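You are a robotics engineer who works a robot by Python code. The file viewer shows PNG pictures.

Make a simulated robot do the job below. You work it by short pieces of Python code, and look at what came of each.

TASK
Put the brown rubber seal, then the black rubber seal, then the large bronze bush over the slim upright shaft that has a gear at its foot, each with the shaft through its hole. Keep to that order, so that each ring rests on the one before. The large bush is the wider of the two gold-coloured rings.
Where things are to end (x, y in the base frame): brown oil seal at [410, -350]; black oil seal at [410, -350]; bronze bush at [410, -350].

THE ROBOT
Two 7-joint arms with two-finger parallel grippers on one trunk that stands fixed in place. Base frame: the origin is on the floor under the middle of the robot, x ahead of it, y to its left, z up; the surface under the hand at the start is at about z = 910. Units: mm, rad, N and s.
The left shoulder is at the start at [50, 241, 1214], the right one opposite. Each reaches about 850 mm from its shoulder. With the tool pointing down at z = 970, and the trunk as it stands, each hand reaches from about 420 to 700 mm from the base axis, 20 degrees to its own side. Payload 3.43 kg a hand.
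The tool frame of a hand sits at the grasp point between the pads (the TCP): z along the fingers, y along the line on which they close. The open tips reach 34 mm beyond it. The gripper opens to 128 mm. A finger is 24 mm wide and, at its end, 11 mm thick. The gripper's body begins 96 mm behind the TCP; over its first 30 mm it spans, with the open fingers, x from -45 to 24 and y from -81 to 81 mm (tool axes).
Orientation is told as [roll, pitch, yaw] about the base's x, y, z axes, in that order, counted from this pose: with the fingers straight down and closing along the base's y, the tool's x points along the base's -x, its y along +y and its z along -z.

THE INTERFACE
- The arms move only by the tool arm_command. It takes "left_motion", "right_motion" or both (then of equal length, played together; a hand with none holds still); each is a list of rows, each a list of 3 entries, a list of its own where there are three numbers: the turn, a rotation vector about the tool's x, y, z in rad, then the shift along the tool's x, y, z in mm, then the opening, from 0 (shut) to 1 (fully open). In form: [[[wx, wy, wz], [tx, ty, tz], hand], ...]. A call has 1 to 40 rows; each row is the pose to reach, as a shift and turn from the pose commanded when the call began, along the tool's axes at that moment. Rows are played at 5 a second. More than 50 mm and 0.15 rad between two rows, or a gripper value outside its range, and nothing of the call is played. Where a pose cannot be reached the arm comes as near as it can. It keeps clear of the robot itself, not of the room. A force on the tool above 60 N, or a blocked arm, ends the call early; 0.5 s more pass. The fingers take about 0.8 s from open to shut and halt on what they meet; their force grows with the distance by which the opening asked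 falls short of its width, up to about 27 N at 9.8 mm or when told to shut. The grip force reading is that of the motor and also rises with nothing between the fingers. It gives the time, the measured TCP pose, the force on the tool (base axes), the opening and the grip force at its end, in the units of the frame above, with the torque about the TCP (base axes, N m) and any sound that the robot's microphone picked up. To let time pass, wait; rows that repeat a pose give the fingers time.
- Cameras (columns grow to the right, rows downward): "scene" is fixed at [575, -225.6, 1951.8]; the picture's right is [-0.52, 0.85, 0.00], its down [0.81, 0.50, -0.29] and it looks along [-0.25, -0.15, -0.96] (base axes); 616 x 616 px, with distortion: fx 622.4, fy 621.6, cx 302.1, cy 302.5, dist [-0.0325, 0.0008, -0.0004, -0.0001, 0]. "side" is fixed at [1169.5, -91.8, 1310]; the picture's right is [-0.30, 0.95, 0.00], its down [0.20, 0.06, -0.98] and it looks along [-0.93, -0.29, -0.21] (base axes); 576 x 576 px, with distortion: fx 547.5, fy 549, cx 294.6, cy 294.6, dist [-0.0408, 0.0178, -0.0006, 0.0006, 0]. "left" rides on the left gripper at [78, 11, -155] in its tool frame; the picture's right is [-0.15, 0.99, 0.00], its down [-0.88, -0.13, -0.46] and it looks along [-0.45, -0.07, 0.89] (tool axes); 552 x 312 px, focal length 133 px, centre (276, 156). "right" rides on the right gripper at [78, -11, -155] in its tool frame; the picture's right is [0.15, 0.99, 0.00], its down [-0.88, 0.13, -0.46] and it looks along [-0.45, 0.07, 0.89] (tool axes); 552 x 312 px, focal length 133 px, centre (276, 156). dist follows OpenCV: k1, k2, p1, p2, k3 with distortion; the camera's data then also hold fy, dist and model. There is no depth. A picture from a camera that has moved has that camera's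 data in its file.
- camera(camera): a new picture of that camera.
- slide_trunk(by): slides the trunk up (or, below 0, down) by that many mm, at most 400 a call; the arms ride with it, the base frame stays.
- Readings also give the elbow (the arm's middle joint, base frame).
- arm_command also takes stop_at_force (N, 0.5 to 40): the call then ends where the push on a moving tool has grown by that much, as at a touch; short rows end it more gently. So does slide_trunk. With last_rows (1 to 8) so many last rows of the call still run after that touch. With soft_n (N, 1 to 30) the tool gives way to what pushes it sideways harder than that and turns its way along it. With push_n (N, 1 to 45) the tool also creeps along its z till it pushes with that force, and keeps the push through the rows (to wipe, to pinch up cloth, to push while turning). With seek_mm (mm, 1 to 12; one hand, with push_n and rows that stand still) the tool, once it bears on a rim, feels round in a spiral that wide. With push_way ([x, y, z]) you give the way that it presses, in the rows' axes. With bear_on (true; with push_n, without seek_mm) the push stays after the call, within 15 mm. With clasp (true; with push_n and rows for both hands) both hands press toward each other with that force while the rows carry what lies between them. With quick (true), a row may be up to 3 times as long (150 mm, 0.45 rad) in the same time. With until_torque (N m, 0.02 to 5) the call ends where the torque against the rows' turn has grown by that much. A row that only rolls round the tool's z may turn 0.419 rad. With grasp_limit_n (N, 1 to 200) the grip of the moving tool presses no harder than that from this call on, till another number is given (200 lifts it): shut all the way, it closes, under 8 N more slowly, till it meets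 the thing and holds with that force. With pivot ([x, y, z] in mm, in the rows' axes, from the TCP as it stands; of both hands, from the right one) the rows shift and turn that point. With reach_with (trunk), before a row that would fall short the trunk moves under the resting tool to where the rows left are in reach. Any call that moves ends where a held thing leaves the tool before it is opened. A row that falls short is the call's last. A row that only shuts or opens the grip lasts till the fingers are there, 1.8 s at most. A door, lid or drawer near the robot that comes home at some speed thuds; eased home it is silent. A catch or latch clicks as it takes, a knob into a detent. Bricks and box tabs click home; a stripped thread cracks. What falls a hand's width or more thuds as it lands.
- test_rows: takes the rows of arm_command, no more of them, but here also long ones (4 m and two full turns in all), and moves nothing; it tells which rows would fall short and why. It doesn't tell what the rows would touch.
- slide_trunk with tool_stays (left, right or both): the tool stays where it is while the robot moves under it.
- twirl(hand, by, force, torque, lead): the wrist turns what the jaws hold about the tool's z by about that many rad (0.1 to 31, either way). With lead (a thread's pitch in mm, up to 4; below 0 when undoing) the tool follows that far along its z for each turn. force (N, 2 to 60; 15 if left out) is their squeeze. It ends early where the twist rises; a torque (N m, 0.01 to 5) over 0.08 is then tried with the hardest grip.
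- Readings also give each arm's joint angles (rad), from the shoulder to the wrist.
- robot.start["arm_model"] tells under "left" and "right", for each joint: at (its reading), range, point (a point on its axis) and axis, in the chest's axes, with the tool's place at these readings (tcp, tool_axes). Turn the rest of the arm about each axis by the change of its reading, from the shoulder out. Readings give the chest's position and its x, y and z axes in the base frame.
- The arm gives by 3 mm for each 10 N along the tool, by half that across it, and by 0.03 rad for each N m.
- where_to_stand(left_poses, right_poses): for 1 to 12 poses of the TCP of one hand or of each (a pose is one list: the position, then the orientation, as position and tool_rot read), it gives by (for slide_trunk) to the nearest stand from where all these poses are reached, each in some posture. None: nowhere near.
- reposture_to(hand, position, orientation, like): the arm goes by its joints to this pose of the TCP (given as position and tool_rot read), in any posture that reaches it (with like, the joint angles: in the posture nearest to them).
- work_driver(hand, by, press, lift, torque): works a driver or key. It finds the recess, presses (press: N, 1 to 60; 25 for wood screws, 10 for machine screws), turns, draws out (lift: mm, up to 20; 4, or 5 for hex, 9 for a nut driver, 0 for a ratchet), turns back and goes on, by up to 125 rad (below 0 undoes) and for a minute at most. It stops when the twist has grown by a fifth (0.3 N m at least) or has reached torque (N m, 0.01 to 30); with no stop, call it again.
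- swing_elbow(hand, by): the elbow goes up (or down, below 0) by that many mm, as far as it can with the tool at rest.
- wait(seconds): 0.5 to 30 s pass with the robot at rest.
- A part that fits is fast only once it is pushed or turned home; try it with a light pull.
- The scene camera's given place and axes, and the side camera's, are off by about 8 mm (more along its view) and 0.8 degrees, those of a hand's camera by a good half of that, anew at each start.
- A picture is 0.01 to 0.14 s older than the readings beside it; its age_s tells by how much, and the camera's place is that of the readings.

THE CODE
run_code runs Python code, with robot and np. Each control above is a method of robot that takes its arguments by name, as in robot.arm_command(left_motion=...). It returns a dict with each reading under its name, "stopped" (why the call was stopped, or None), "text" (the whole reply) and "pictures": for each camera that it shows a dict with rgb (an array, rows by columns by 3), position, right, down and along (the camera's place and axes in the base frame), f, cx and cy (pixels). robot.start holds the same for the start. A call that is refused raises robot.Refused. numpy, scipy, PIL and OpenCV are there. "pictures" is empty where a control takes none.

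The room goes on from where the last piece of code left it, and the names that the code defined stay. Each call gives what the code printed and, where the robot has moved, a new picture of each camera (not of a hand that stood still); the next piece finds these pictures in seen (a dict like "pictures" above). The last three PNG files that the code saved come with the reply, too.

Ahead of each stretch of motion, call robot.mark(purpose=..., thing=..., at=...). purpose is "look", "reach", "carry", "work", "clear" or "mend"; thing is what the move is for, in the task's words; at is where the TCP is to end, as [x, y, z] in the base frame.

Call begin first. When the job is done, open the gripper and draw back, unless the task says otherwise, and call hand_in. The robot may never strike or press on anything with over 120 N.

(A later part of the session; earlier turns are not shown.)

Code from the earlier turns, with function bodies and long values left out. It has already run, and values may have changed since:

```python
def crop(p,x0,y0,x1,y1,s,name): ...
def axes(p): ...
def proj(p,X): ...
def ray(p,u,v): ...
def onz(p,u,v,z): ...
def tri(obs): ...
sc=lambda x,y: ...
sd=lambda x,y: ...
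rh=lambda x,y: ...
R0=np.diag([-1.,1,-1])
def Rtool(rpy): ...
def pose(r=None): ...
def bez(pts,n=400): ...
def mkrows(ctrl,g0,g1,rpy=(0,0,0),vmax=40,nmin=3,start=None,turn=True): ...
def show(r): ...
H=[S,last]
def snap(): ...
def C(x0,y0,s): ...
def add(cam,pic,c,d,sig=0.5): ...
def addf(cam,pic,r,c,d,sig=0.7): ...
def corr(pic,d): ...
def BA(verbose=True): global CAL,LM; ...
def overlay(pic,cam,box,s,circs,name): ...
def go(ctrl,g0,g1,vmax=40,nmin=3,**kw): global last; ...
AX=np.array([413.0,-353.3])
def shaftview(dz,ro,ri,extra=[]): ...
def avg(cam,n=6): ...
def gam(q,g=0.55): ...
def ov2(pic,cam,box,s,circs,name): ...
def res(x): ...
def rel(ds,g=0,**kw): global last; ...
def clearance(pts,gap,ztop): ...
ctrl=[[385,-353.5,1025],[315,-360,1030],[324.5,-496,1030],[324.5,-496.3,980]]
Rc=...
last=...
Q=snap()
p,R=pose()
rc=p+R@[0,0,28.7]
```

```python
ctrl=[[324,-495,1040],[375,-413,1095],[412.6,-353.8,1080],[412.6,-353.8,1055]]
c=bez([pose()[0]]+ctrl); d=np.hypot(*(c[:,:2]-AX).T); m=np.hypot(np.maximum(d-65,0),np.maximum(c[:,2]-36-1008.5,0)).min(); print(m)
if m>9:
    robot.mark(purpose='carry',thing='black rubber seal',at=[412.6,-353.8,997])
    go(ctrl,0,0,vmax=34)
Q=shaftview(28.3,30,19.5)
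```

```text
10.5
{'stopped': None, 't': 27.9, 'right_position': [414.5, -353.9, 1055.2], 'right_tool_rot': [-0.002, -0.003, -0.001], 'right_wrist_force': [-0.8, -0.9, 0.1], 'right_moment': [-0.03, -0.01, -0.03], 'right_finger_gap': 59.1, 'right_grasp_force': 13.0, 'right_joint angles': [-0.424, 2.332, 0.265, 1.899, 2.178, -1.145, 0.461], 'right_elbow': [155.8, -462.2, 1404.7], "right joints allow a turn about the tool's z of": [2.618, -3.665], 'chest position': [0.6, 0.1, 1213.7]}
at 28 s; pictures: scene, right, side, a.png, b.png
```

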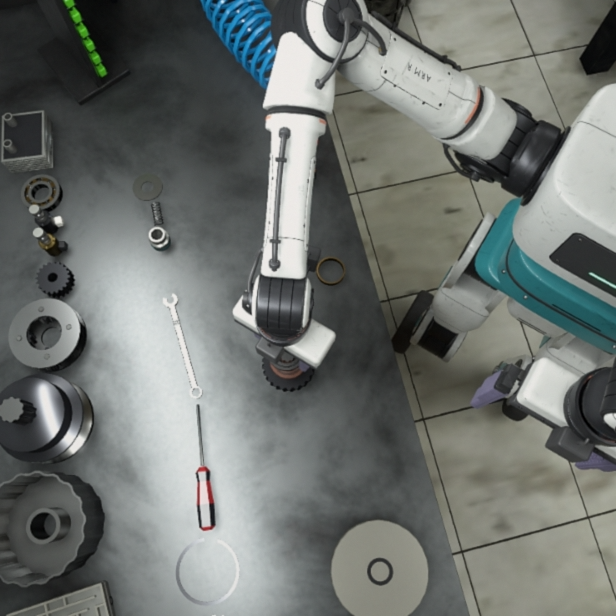

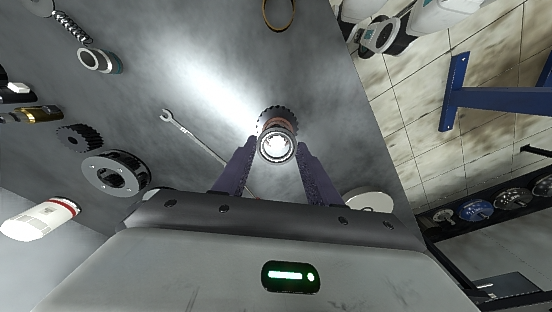

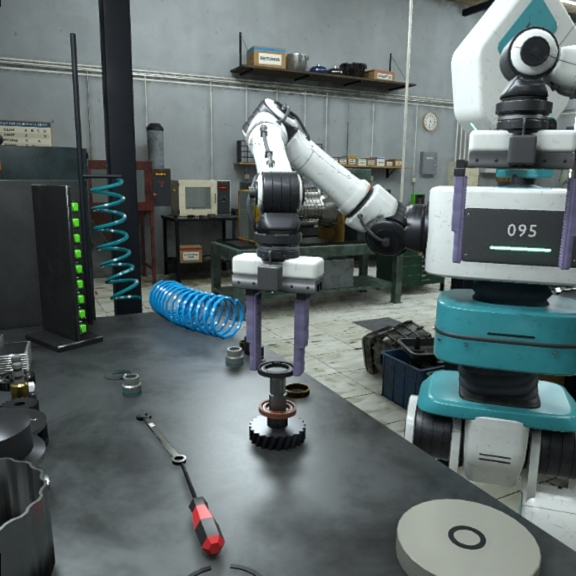

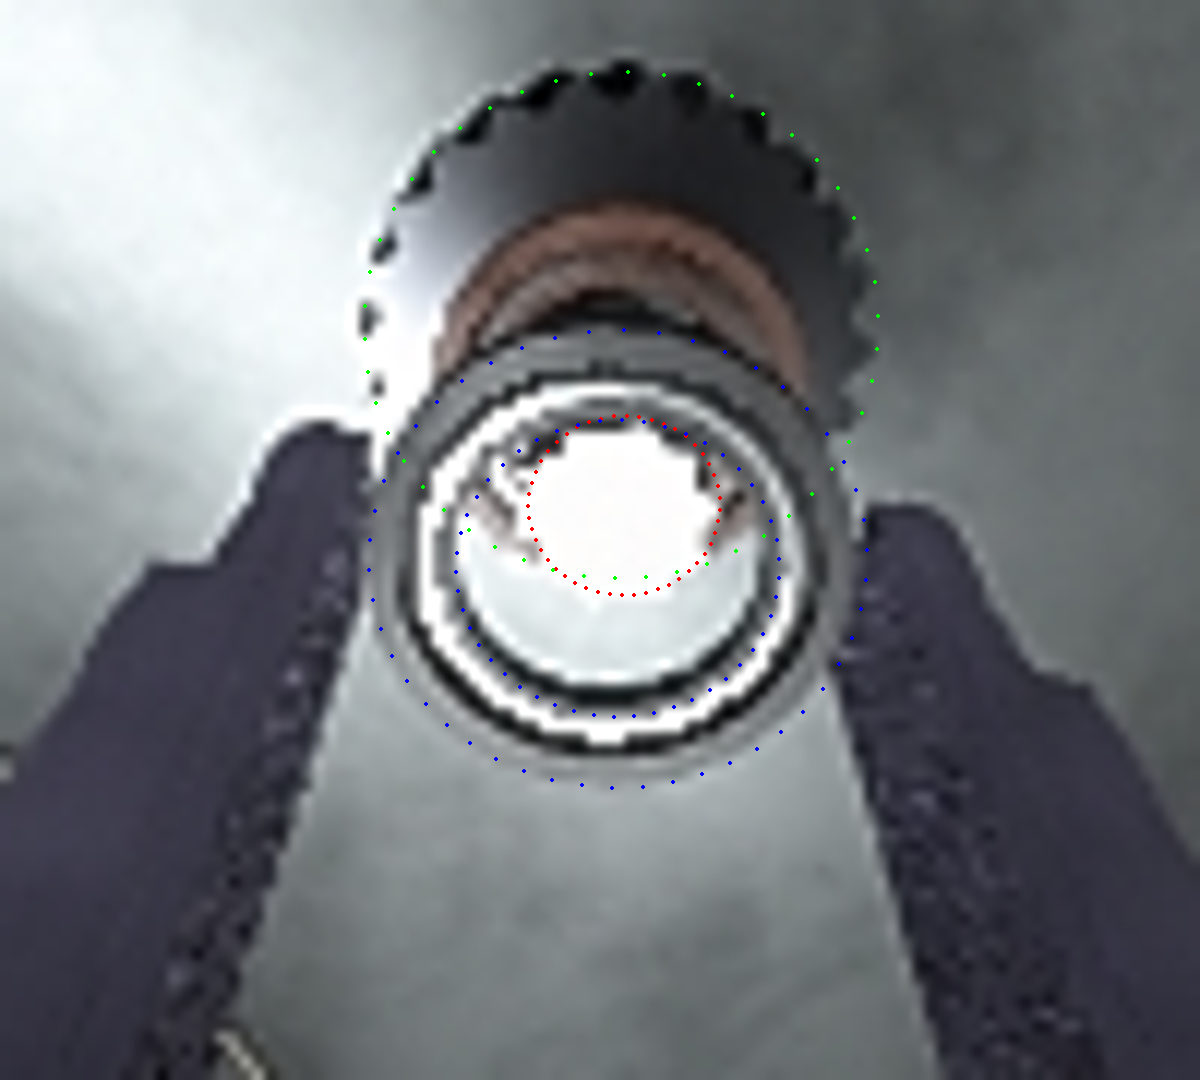

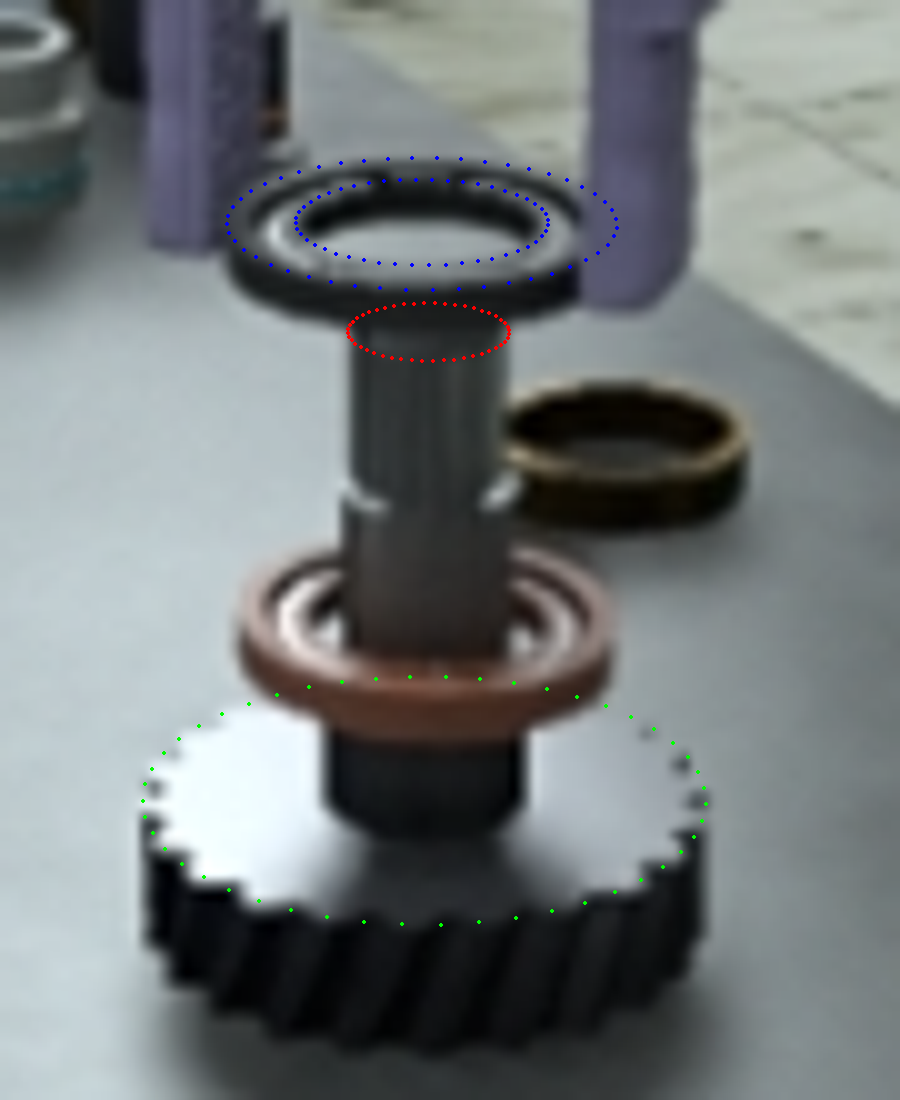

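```python
ds=[[-0.9,0.05,-2],[-1.8,0.1,-5.5],[-2,0.1,-9.5]]+[[-2,0.1,-z] for z in(14,19,24,29,34,38,41)]
rel(ds,stop_at_force=3)
Q=shaftview(28.3,30,19.5)
```

```text
{'stopped': "stopped in row 10 (right hand): the force on the tool changed by as much as was asked; the commanded pose now lies on the row's line, as far along as the tool got", 't': 30.4, 'right_position': [410.0, -356.1, 1019.4], 'right_tool_rot': [-0.002, -0.003, -0.001], 'right_wrist_force': [-0.5, -0.7, -0.1], 'right_moment': [0.03, 0.02, -0.02], 'right_finger_gap': 59.1, 'right_grasp_force': 13.6, 'right_joint angles': [-0.489, 2.32, 0.243, 1.934, 2.117, -1.056, 0.497], 'right_elbow': [167.0, -467.1, 1392.4], "right joints allow a turn about the tool's z of": [2.618, -3.665], 'chest position': [0.4, 0.2, 1213.6]}
at 30 s; pictures: scene, right, side, a.png, b.png
```

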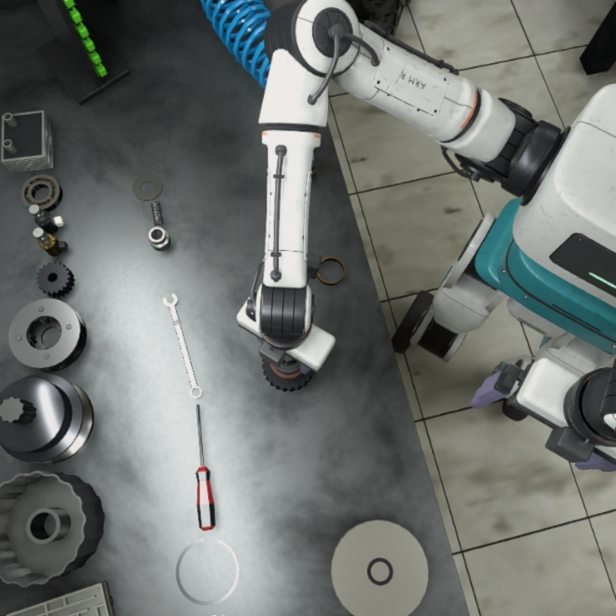

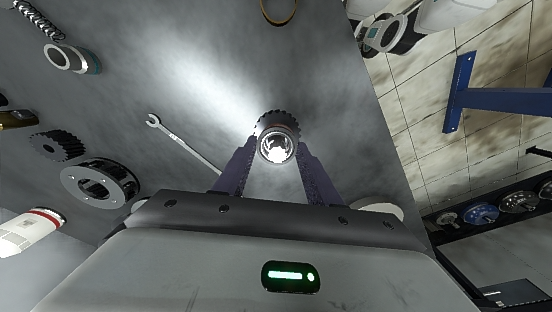

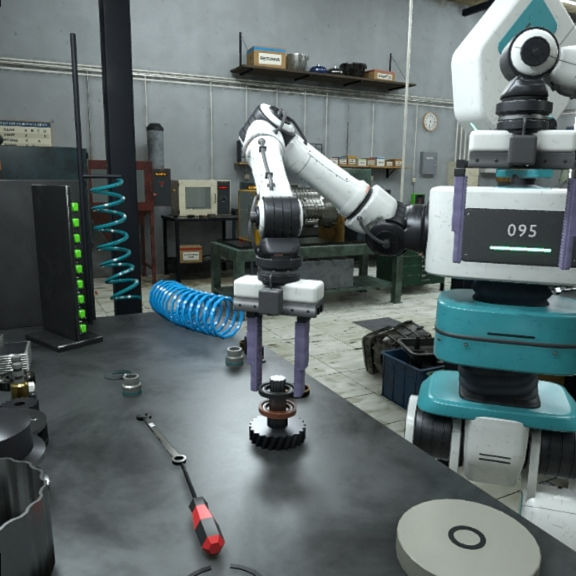

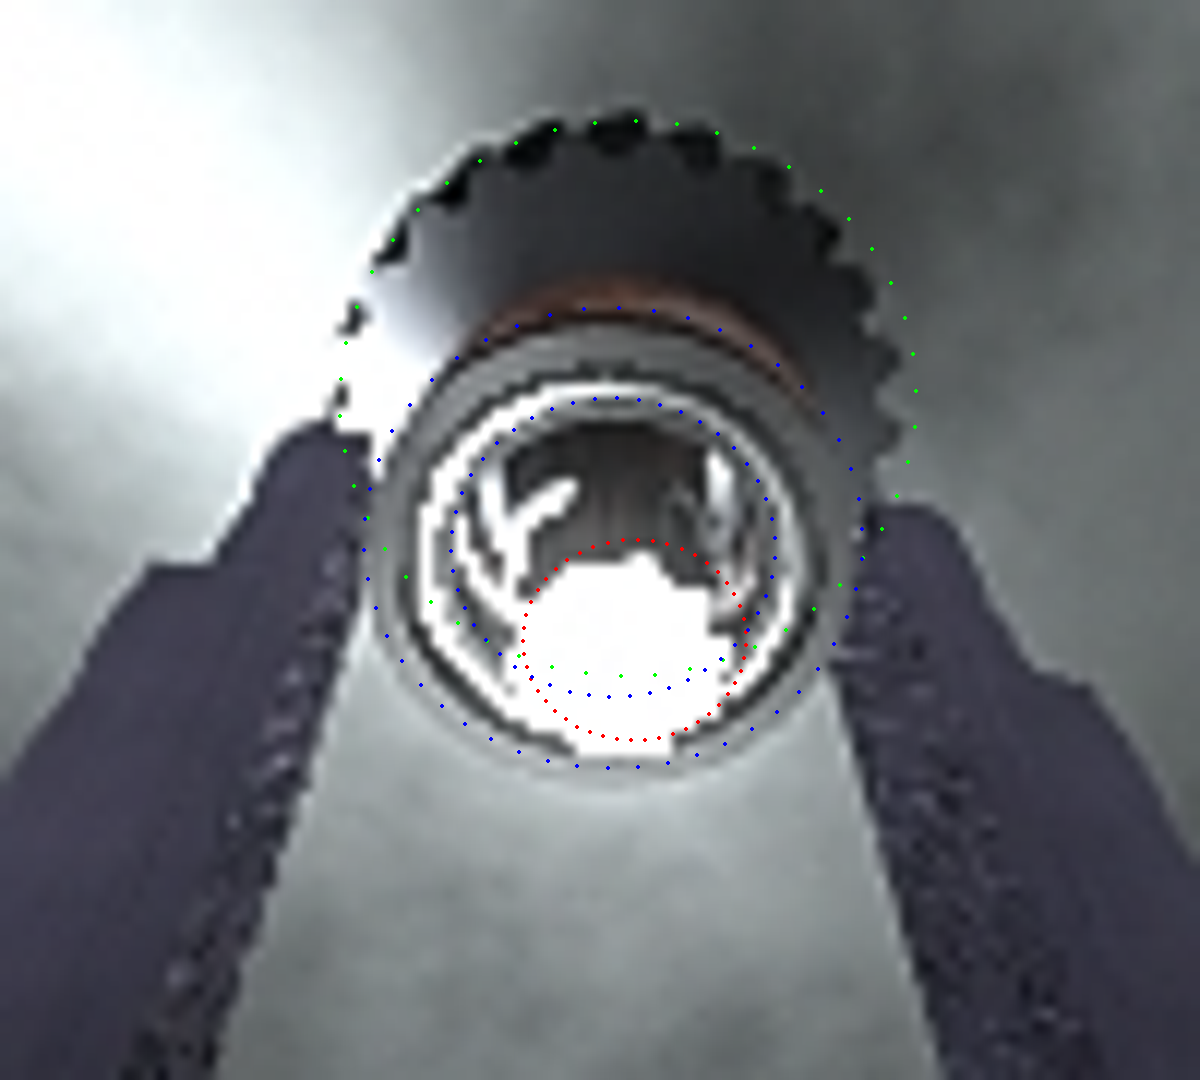

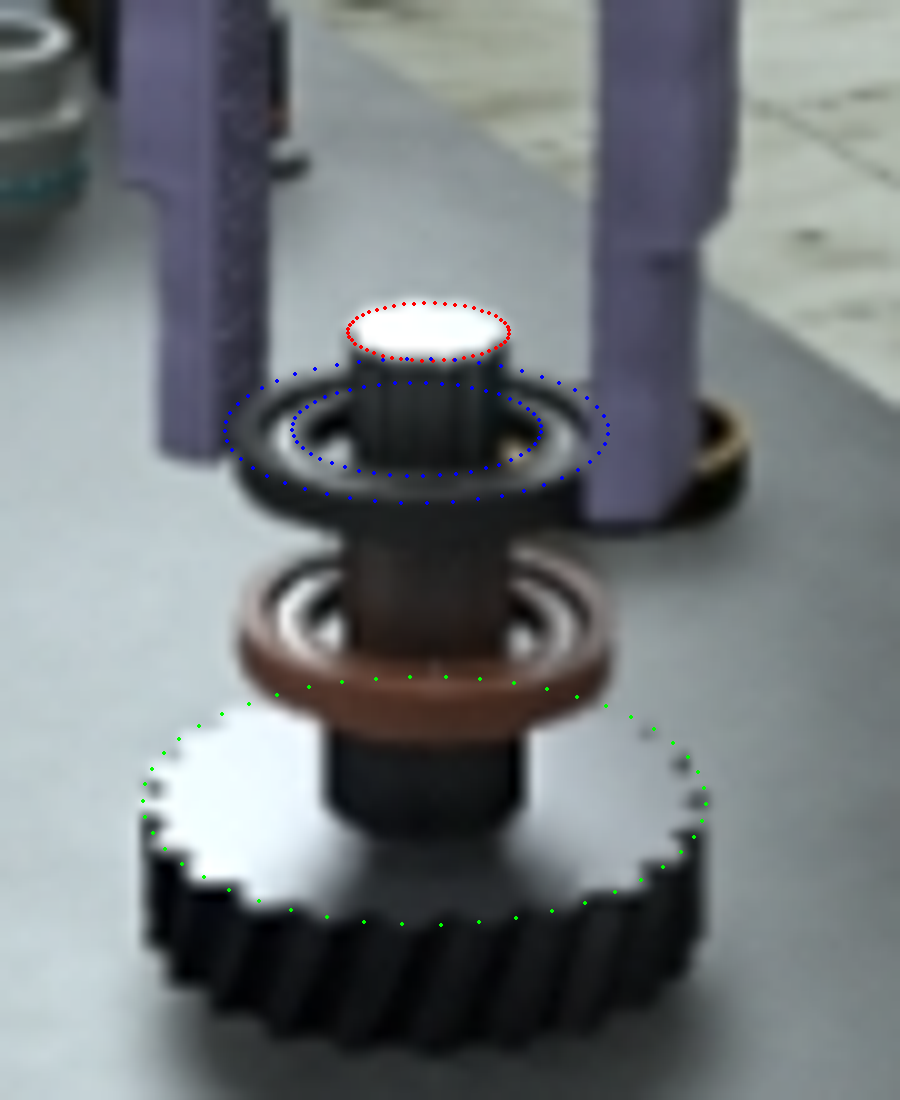

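```python
def toolcam(pic,pos,rpy):
    R=Rtool(rpy);q=dict(pic)
    q['position']=np.array(pos)+R@np.array([77.6,-10.9,-155])
    for k,v in(('right',[.146,.989,0]),('down',[-.881,.13,-.456]),('along',[-.451,.067,.89])): q[k]=R@np.array(v)
    return corr(q,CAL['right'])
c12=C(226,100,12)
for nm,z,rpy,top,ring,dz in[('brown above',1053.8,(-.004,0,0),(599,535),(611,553),28.7),('brown wedged',997,(-.002,-.005,0),(612,728),(611,555),28.7),('brown final',990.5,(-.009,-.156,0),(600,826),(611,555),28.7),('black above',1055.2,(-.003,-.003,0),(619,511),(609,556),28.3),('black now',1018.8,(-.003,-.003,0),(620,657),(609,556),28.3)]:
    q=toolcam(Q['right'],[0,0,z],rpy)
    a=onz(q,*c12(*top),1008.5); b=onz(q,*c12(*ring),z-dz); print(nm,a,b,'ring-shaft',(b-a)[:2])
qa=avg('right'); crop(qa,246,118,306,178,18,'a.png')
```

```text
brown above [   2.9    -1.46 1008.5 ] [  -1.76   -0.59 1025.1 ] ring-shaft [-4.66  0.87]
brown wedged [  -0.13   -0.28 1008.5 ] [ -1.36  -0.49 968.3 ] ring-shaft [-1.23 -0.22]
brown final [   5.24   -0.13 1008.5 ] [  3.05  -0.68 961.8 ] ring-shaft [-2.18 -0.55]
black above [  -0.14    0.76 1008.5 ] [  -1.42   -0.76 1026.9 ] ring-shaft [-1.28 -1.52]
black now [   2.88    1.14 1008.5 ] [ -1.42  -0.76 990.5 ] ring-shaft [-4.3 -1.9]
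at 30 s; pictures: a.png
```

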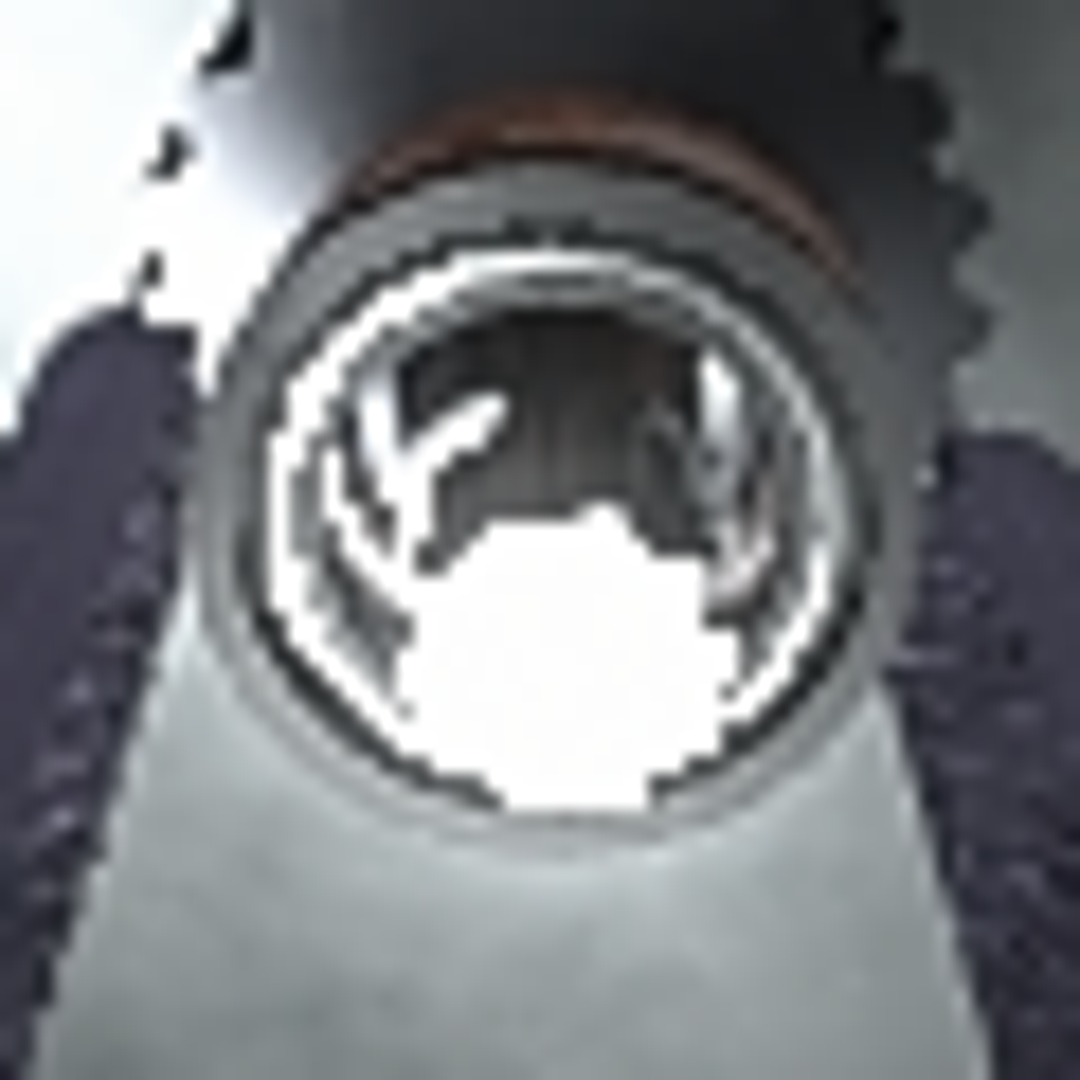

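```python
ds=[[1.4,1.0,0.3],[2.2,1.5,-0.5]]+[[2.2,1.5,-z] for z in(2.5,5,8,11,14,16.5,19,21,22.5,24,25.5,27)]
rel(ds,stop_at_force=3.5)
Q=shaftview(28.3,30,19.5)
```

```text
{'stopped': "stopped in row 13 (right hand): the force on the tool changed by as much as was asked; the commanded pose now lies on the row's line, as far along as the tool got", 't': 33.4, 'right_position': [413.3, -353.7, 998.0], 'right_tool_rot': [-0.004, -0.003, -0.001], 'right_wrist_force': [0.0, 0.1, 0.0], 'right_moment': [0.02, 0.01, 0.01], 'right_finger_gap': 59.1, 'right_grasp_force': 13.1, 'right_joint angles': [-0.552, 2.325, 0.246, 1.93, 2.086, -1.0, 0.515], 'right_elbow': [180.4, -466.2, 1386.5], "right joints allow a turn about the tool's z of": [2.618, -3.665], 'chest position': [0.5, 0.1, 1213.6]}
at 33 s; pictures: scene, right, side, a.png, b.png
```

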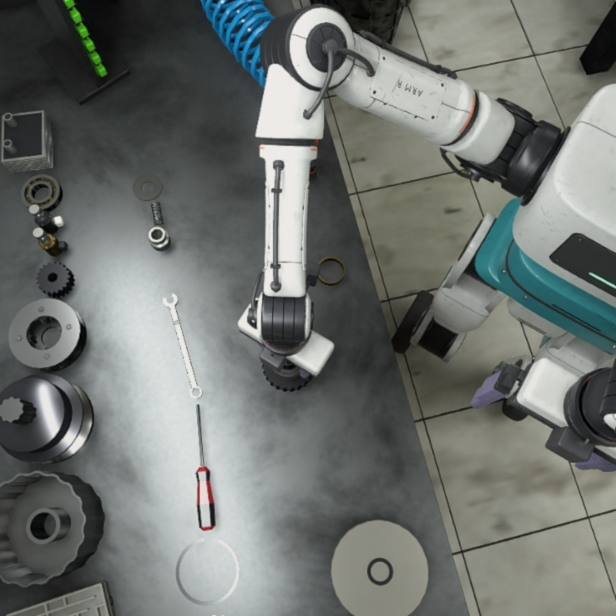

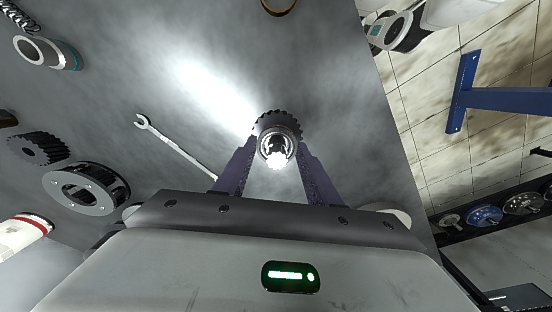

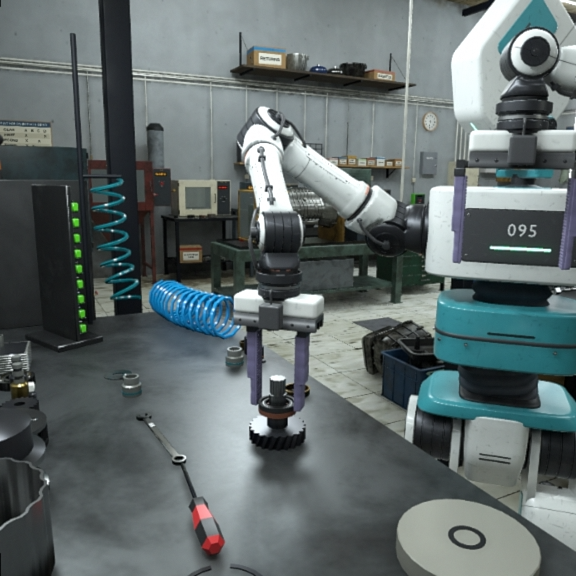

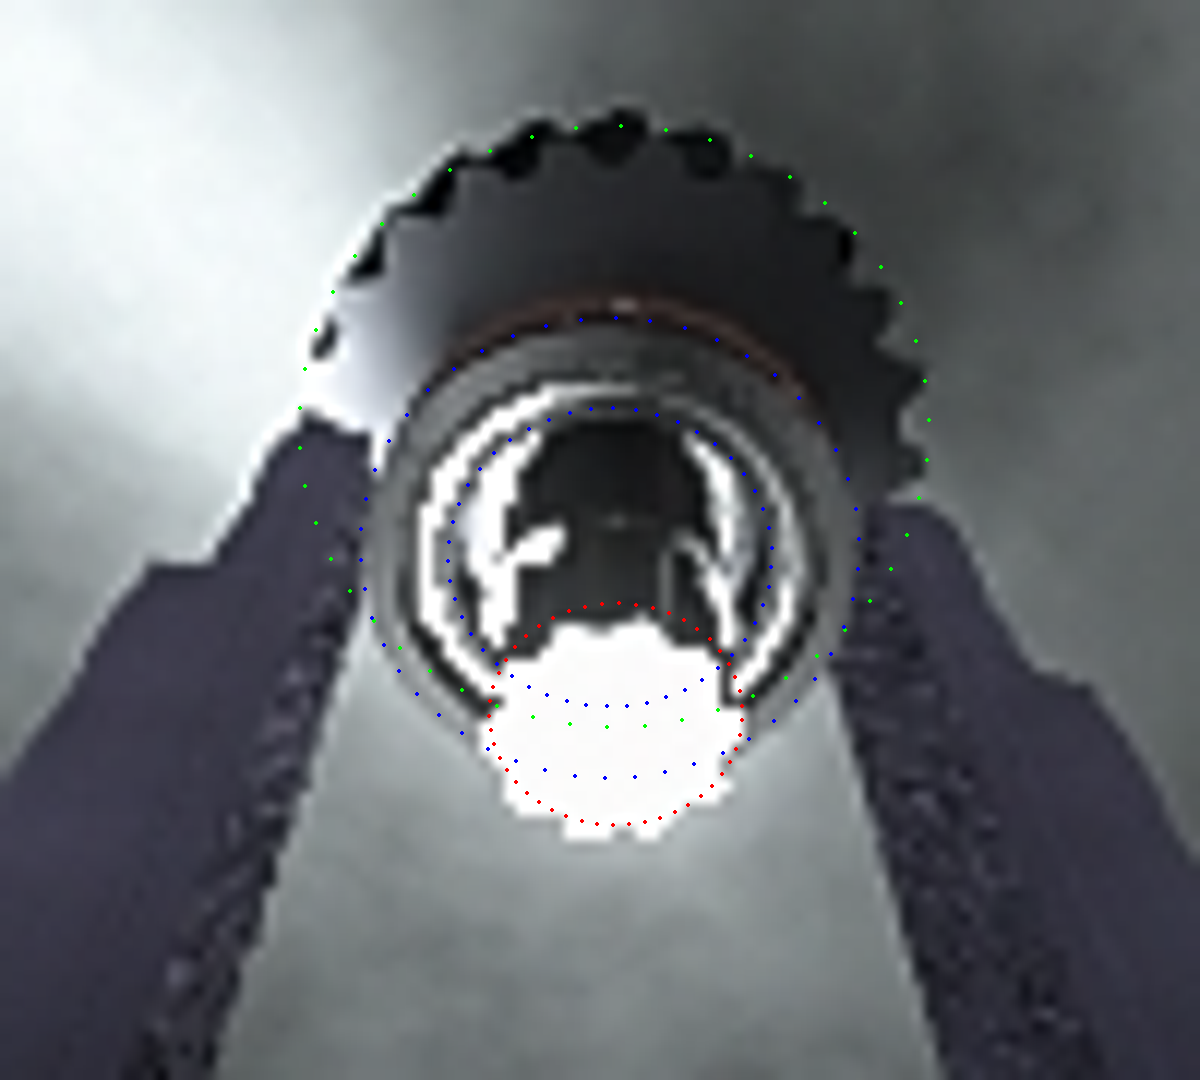

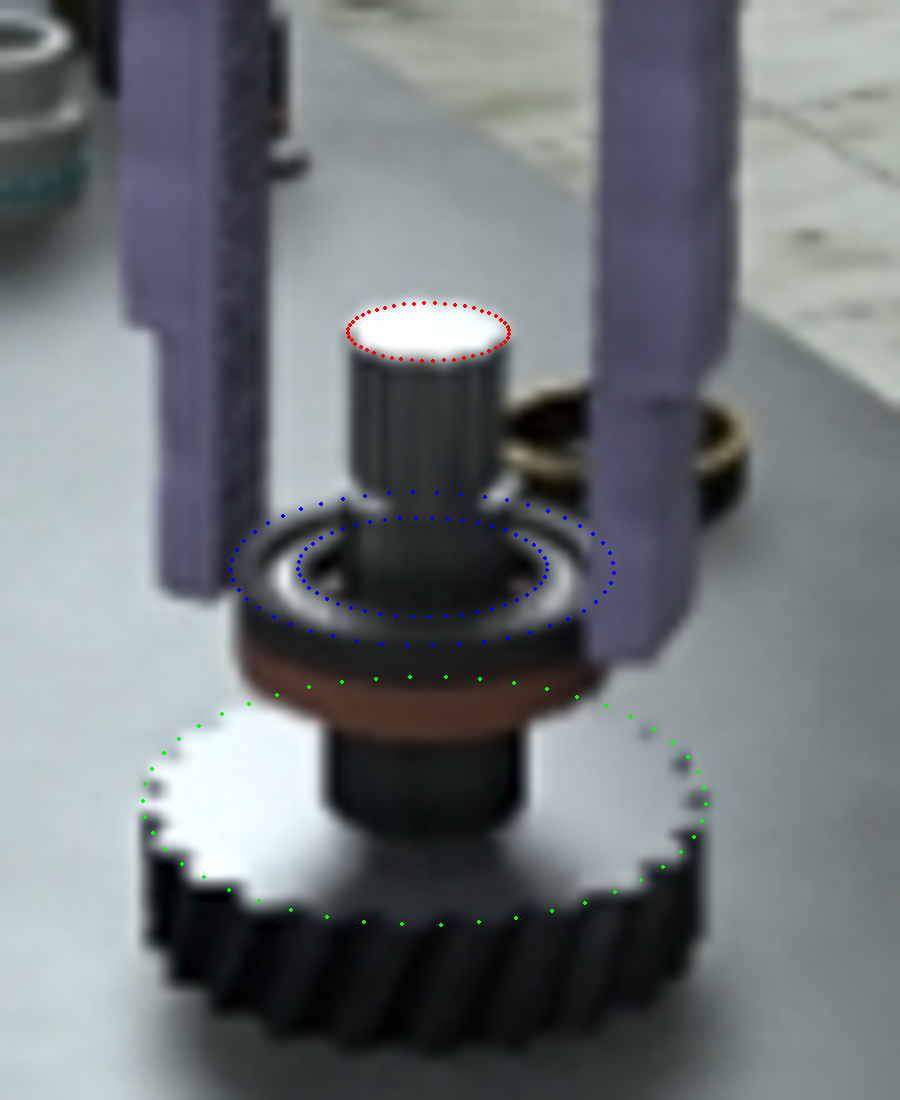

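```python
ctrl=[[385,-353.7,1020],[310,-358,1030],[230.7,-379.5,1025],[230.7,-379.5,980]]
cl=clearance(bez([pose()[0]]+ctrl),84,970); print(cl)
rows,pts=mkrows(ctrl,.66,.62,vmax=32,start=(pose()[0],R0),turn=False)
t=robot.test_rows(right_motion=rows)['text']; print(t)
if cl>10 and 'every row' in t:
    robot.mark(purpose='clear',thing='black rubber seal',at=[413.3,-353.7,998])
    rel([[0,0,0]],g=.66)
    if last['right_finger_gap']>78:
        robot.mark(purpose='reach',thing='large bronze bush',at=[230.7,-379.5,946])
        go(ctrl,.66,.62,vmax=32)
Q=snap()
overlay(Q['right'],'right',(216,90,336,190),10,[([230.7,-379.5,920.5],25,'blue')],'a.png')
overlay(avg('side'),'side',(235,350,335,455),10,[([230.7,-379.5,920.5],25,'blue')],'b.png')
```

```text
12.421120013672587
every row is in reach
{'stopped': None, 't': 34.2, 'right_position': [413.3, -353.7, 998.0], 'right_tool_rot': [-0.004, -0.003, -0.001], 'right_wrist_force': [0.9, 0.3, -0.4], 'right_mean force': [-0.12, -0.27, 0.02], 'right_moment': [-0.02, 0.02, 0.0], 'right_finger_gap': 84.2, 'right_grasp_force': 0.1, 'right_joint angles': [-0.552, 2.325, 0.246, 1.93, 2.086, -1.0, 0.515], 'right_elbow': [180.4, -466.2, 1386.5], "right joints allow a turn about the tool's z of": [2.618, -3.665], 'chest position': [0.6, 0.1, 1213.7]}
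{'stopped': None, 't': 36.6, 'right_position': [229.8, -378.8, 982.0], 'right_tool_rot': [-0.002, -0.005, -0.001], 'right_wrist_force': [1.1, -0.1, -0.6], 'right_moment': [0.02, 0.02, -0.01], 'right_finger_gap': 81.0, 'right_grasp_force': 0.1, 'right_joint angles': [0.288, 2.229, -0.618, 2.515, 1.785, -0.932, 0.574], 'right_elbow': [13.4, -493.8, 1391.6], "right joints allow a turn about the tool's z of": [2.618, -3.491], 'chest position': [-0.6, 0.2, 1214.5]}
at 37 s; pictures: scene, right, side, a.png, b.png
```

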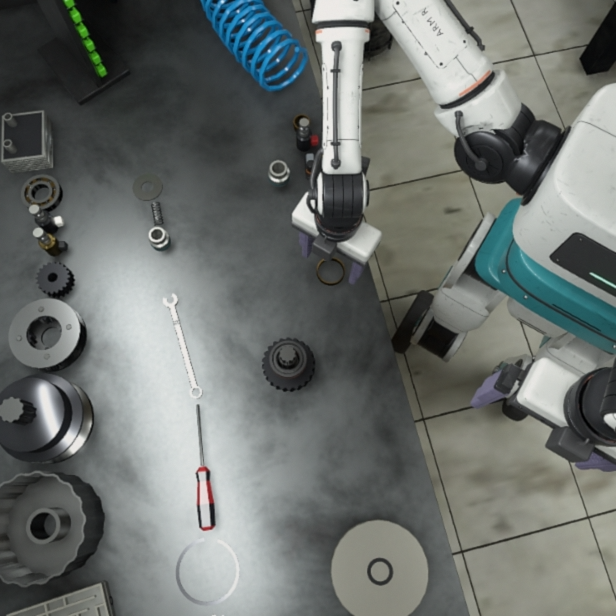

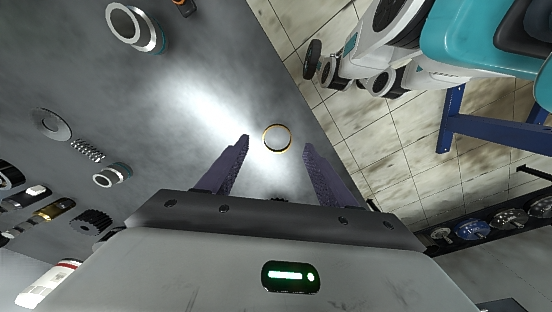

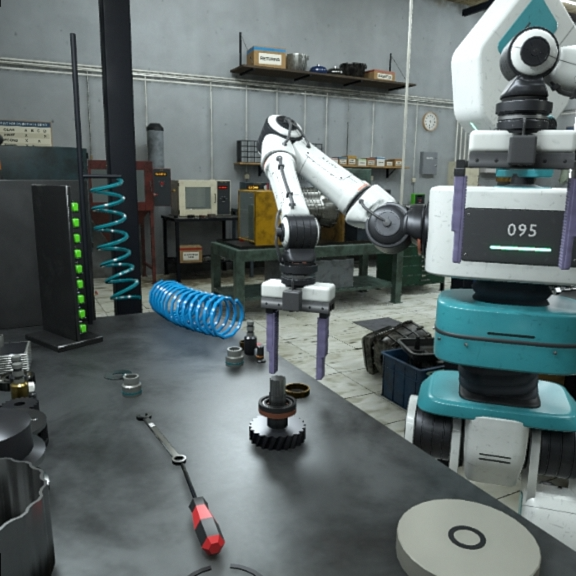

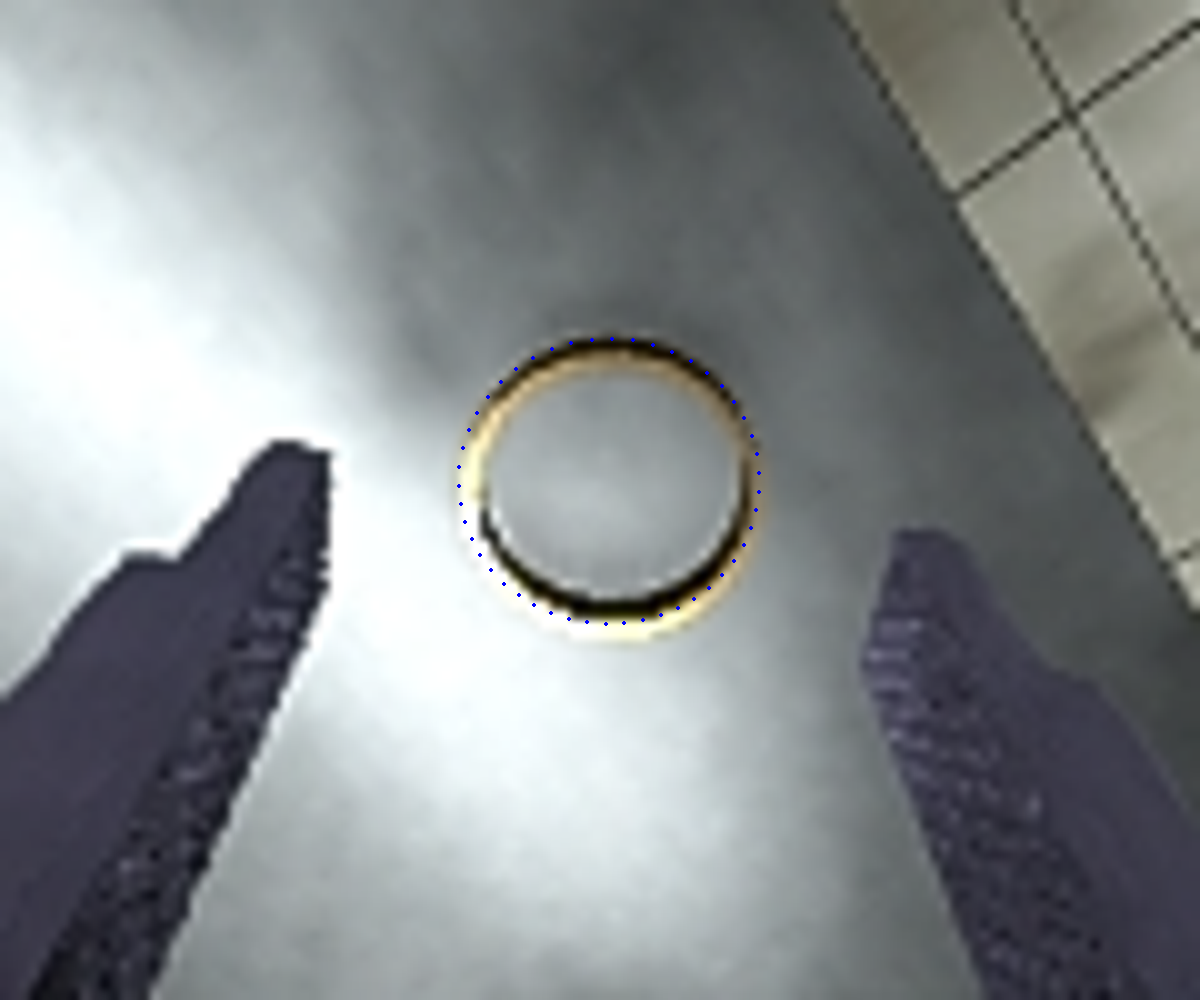

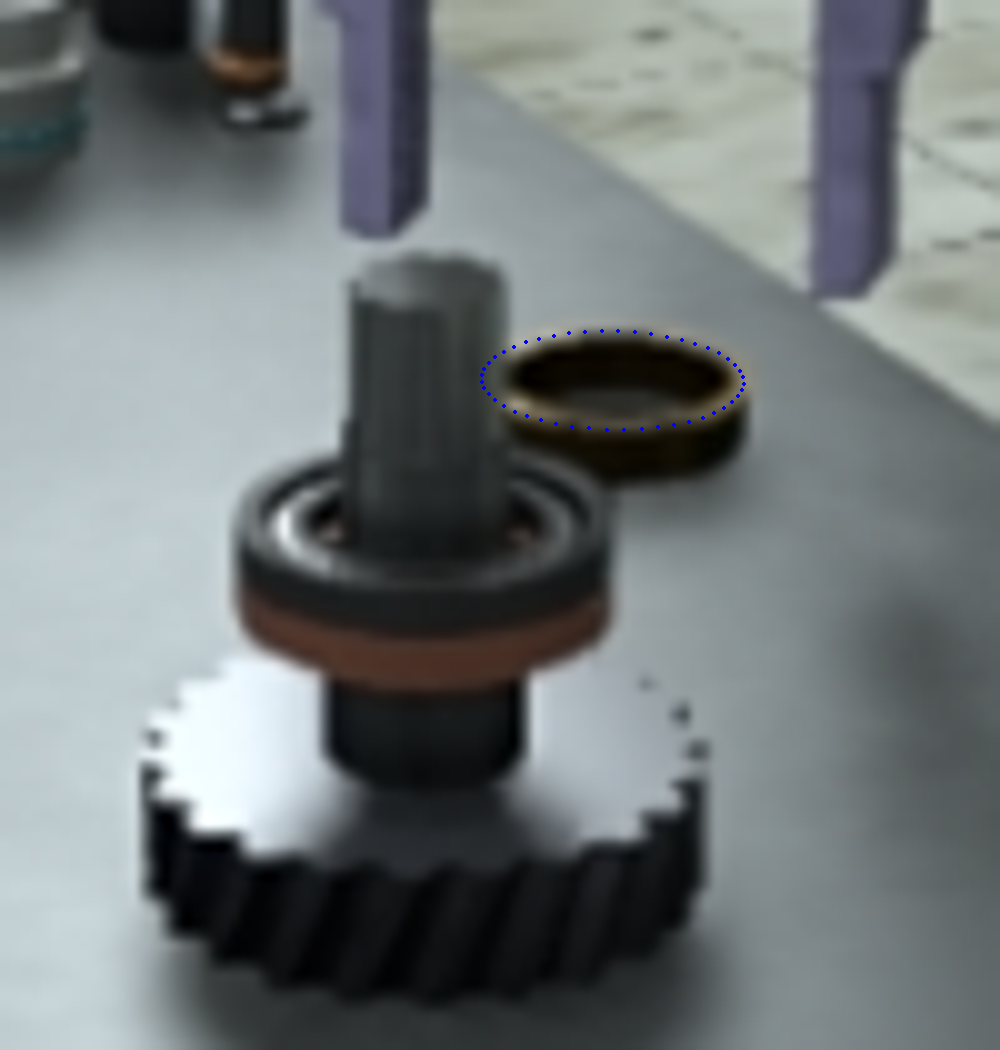

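```python
ctrl=[[232.3,-378.8,964],[232.3,-378.8,946.8]]
rows,pts=mkrows(ctrl,.62,.62,vmax=12,start=(pose()[0],R0),turn=False)
t=robot.test_rows(right_motion=rows)['text']; print(t)
if 'every row' in t:
    go(ctrl,.62,.62,vmax=12,stop_at_force=4)
    if last['stopped'] is None and abs(last['right_position'][2]-946.8)<2.5:
        rel([[0,0,0]],g=0,grasp_limit_n=15)
Q=snap(); p,R=pose(); rc=p+R@[0,0,26.3]
overlay(Q['right'],'right',(216,100,336,200),10,[(rc,25,'blue')],'a.png')
overlay(Q['side'],'side',(255,350,335,420),14,[(rc,25,'blue')],'b.png')
```

```text
every row is in reach
{'stopped': None, 't': 38.5, 'right_position': [232.7, -379.0, 947.2], 'right_tool_rot': [-0.002, -0.003, 0.001], 'right_wrist_force': [0.2, 0.3, 0.5], 'right_moment': [0.01, 0.01, 0.02], 'right_finger_gap': 81.0, 'right_grasp_force': 0.1, 'right_joint angles': [0.161, 2.15, -0.621, 2.501, 1.62, -0.873, 0.681], 'right_elbow': [41.5, -508.5, 1373.0], "right joints allow a turn about the tool's z of": [2.443, -3.665], 'chest position': [-0.3, -0.3, 1213.9]}
{'stopped': None, 't': 40.5, 'right_position': [232.8, -379.0, 947.1], 'right_tool_rot': [-0.002, -0.003, 0.001], 'right_wrist_force': [-1.0, -0.7, 0.8], 'right_mean force': [-0.01, 0.08, -0.07], 'right_moment': [0.05, 0.01, 0.0], 'right_finger_gap': 47.6, 'right_grasp_force': 12.9, 'right_joint angles': [0.159, 2.15, -0.621, 2.499, 1.62, -0.873, 0.681], 'right_elbow': [41.5, -508.5, 1373.0], "right joints allow a turn about the tool's z of": [2.443, -3.665], 'chest position': [-0.4, -0.2, 1213.9]}
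at 41 s; pictures: scene, right, side, a.png, b.png
```

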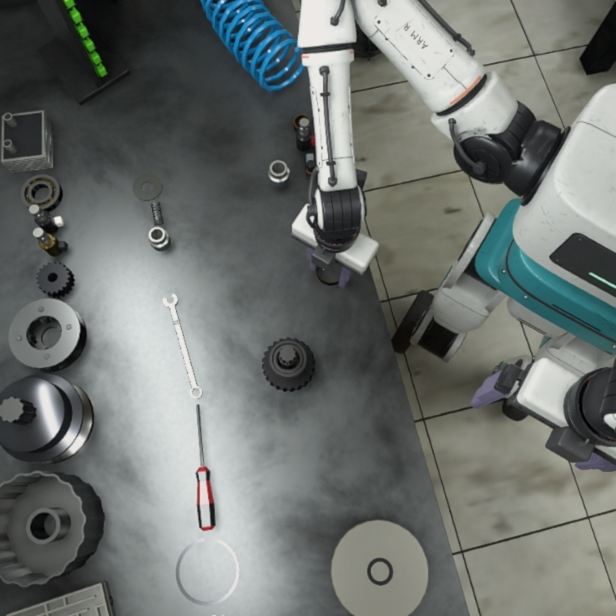

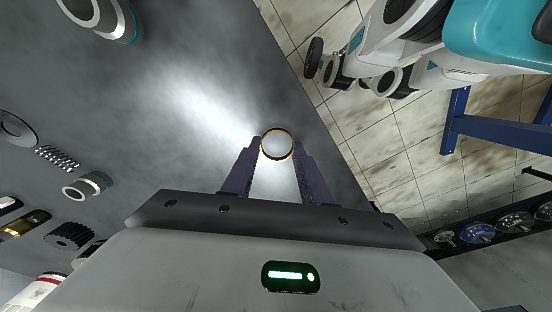

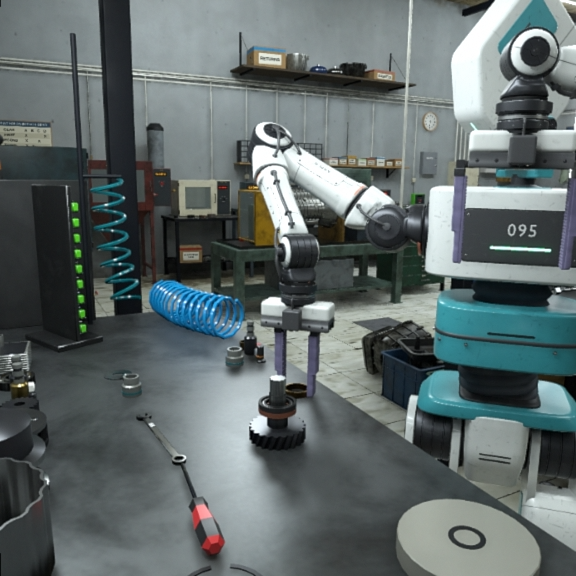

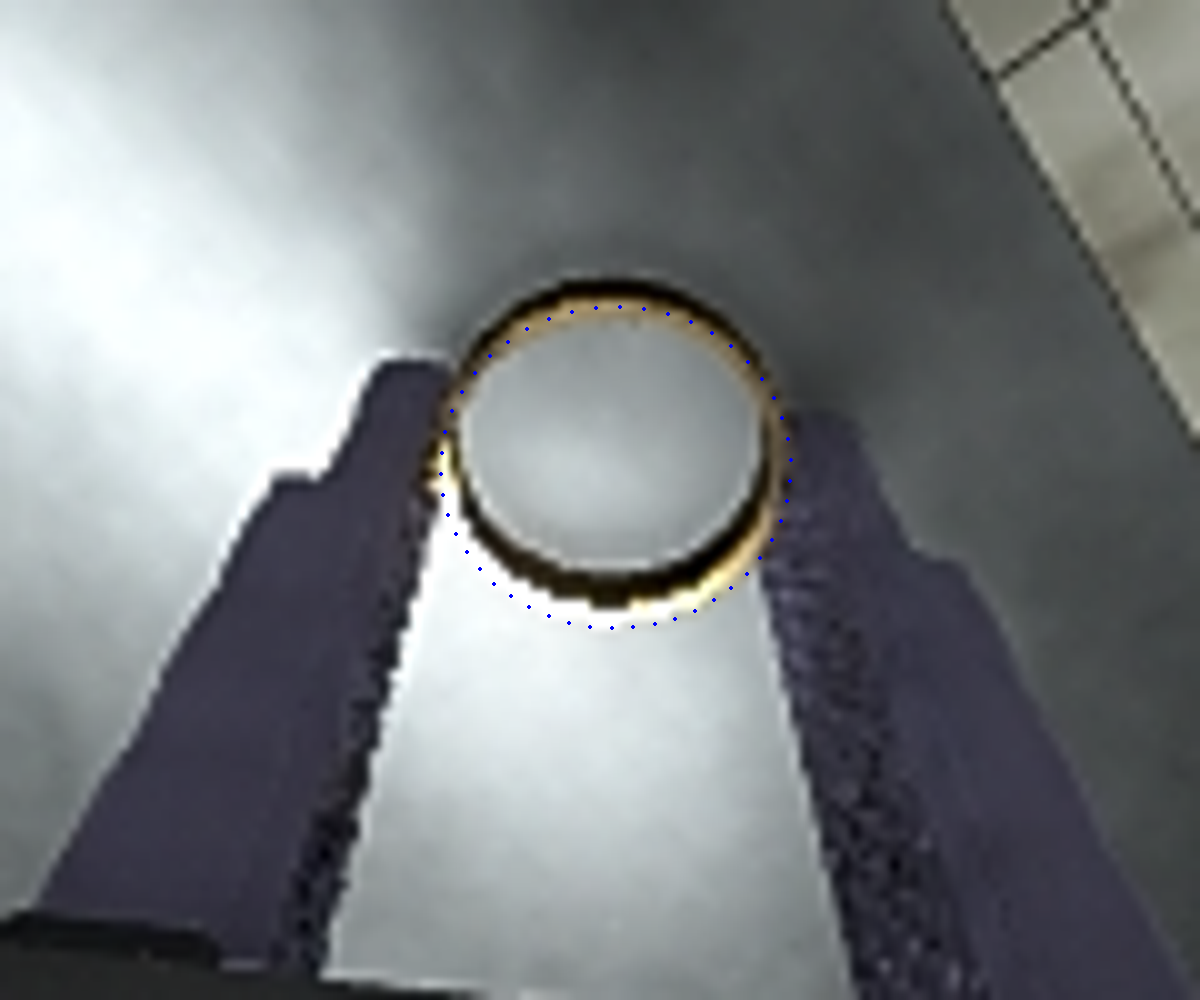

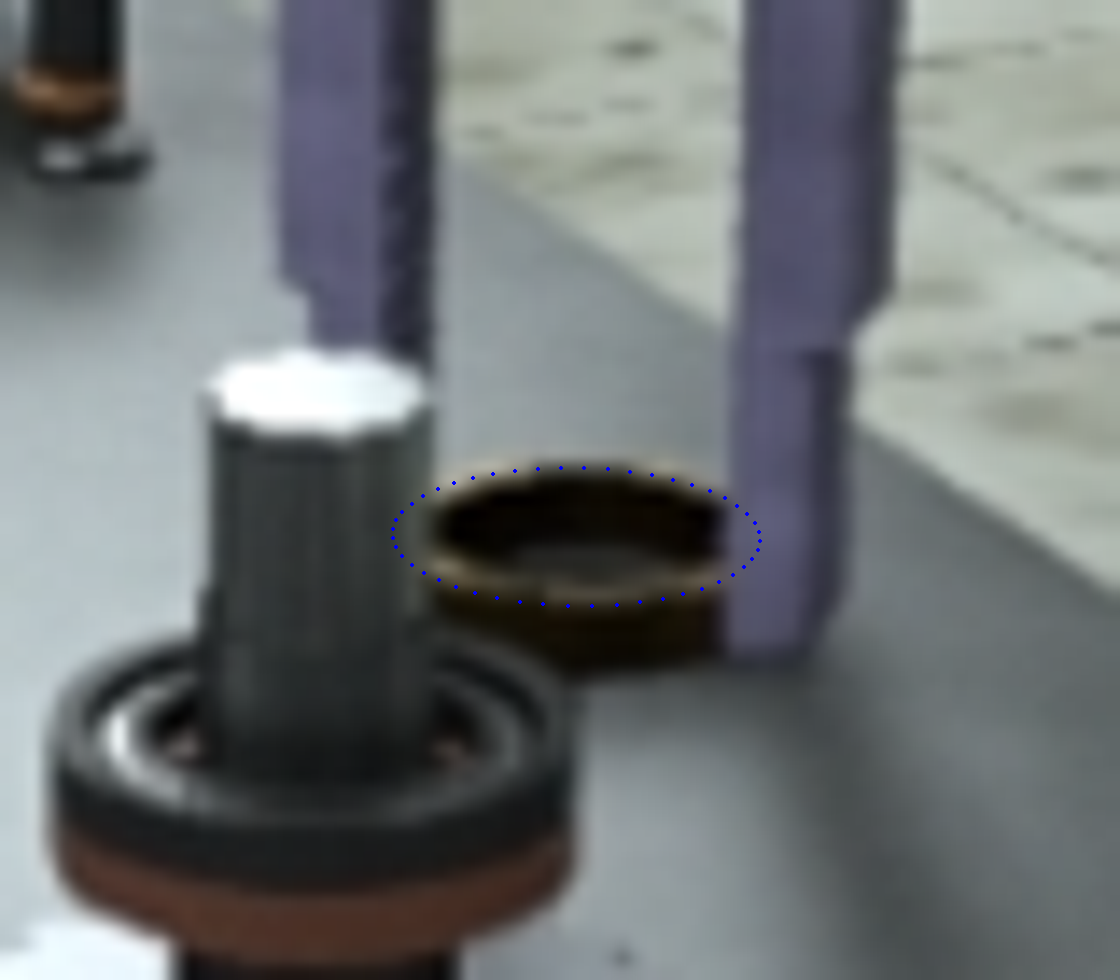

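```python
ctrl=[[240,-378,1040],[365,-360,1098],[413.3,-353.8,1085],[413.3,-353.8,1058]]
c=bez([pose()[0]]+ctrl); d=np.hypot(*(c[:,:2]-AX).T); m=np.hypot(np.maximum(d-60,0),np.maximum(c[:,2]-38-1008.5,0)).min(); print(m)
rows,pts=mkrows(ctrl,0,0,vmax=34,start=(pose()[0],R0),turn=False)
t=robot.test_rows(right_motion=rows)['text']; print(t)
if m>9 and 'every row' in t:
    robot.mark(purpose='carry',thing='large bronze bush',at=[413.3,-353.8,1006])
    go(ctrl,0,0,vmax=34)
Q=shaftview(26.3,25,22)
```

```text
11.5
every row is in reach
{'stopped': None, 't': 43.3, 'right_position': [413.4, -353.1, 1054.4], 'right_tool_rot': [-0.004, 0.004, 0.002], 'right_wrist_force': [0.5, -0.1, 0.1], 'right_moment': [0.03, 0.03, -0.01], 'right_finger_gap': 47.6, 'right_grasp_force': 13.3, 'right_joint angles': [-0.424, 2.339, 0.264, 1.895, 2.189, -1.147, 0.456], 'right_elbow': [155.9, -458.5, 1406.2], "right joints allow a turn about the tool's z of": [2.618, -3.665], 'chest position': [0.8, -0.2, 1213.3]}
at 43 s; pictures: scene, right, side, a.png, b.png
```

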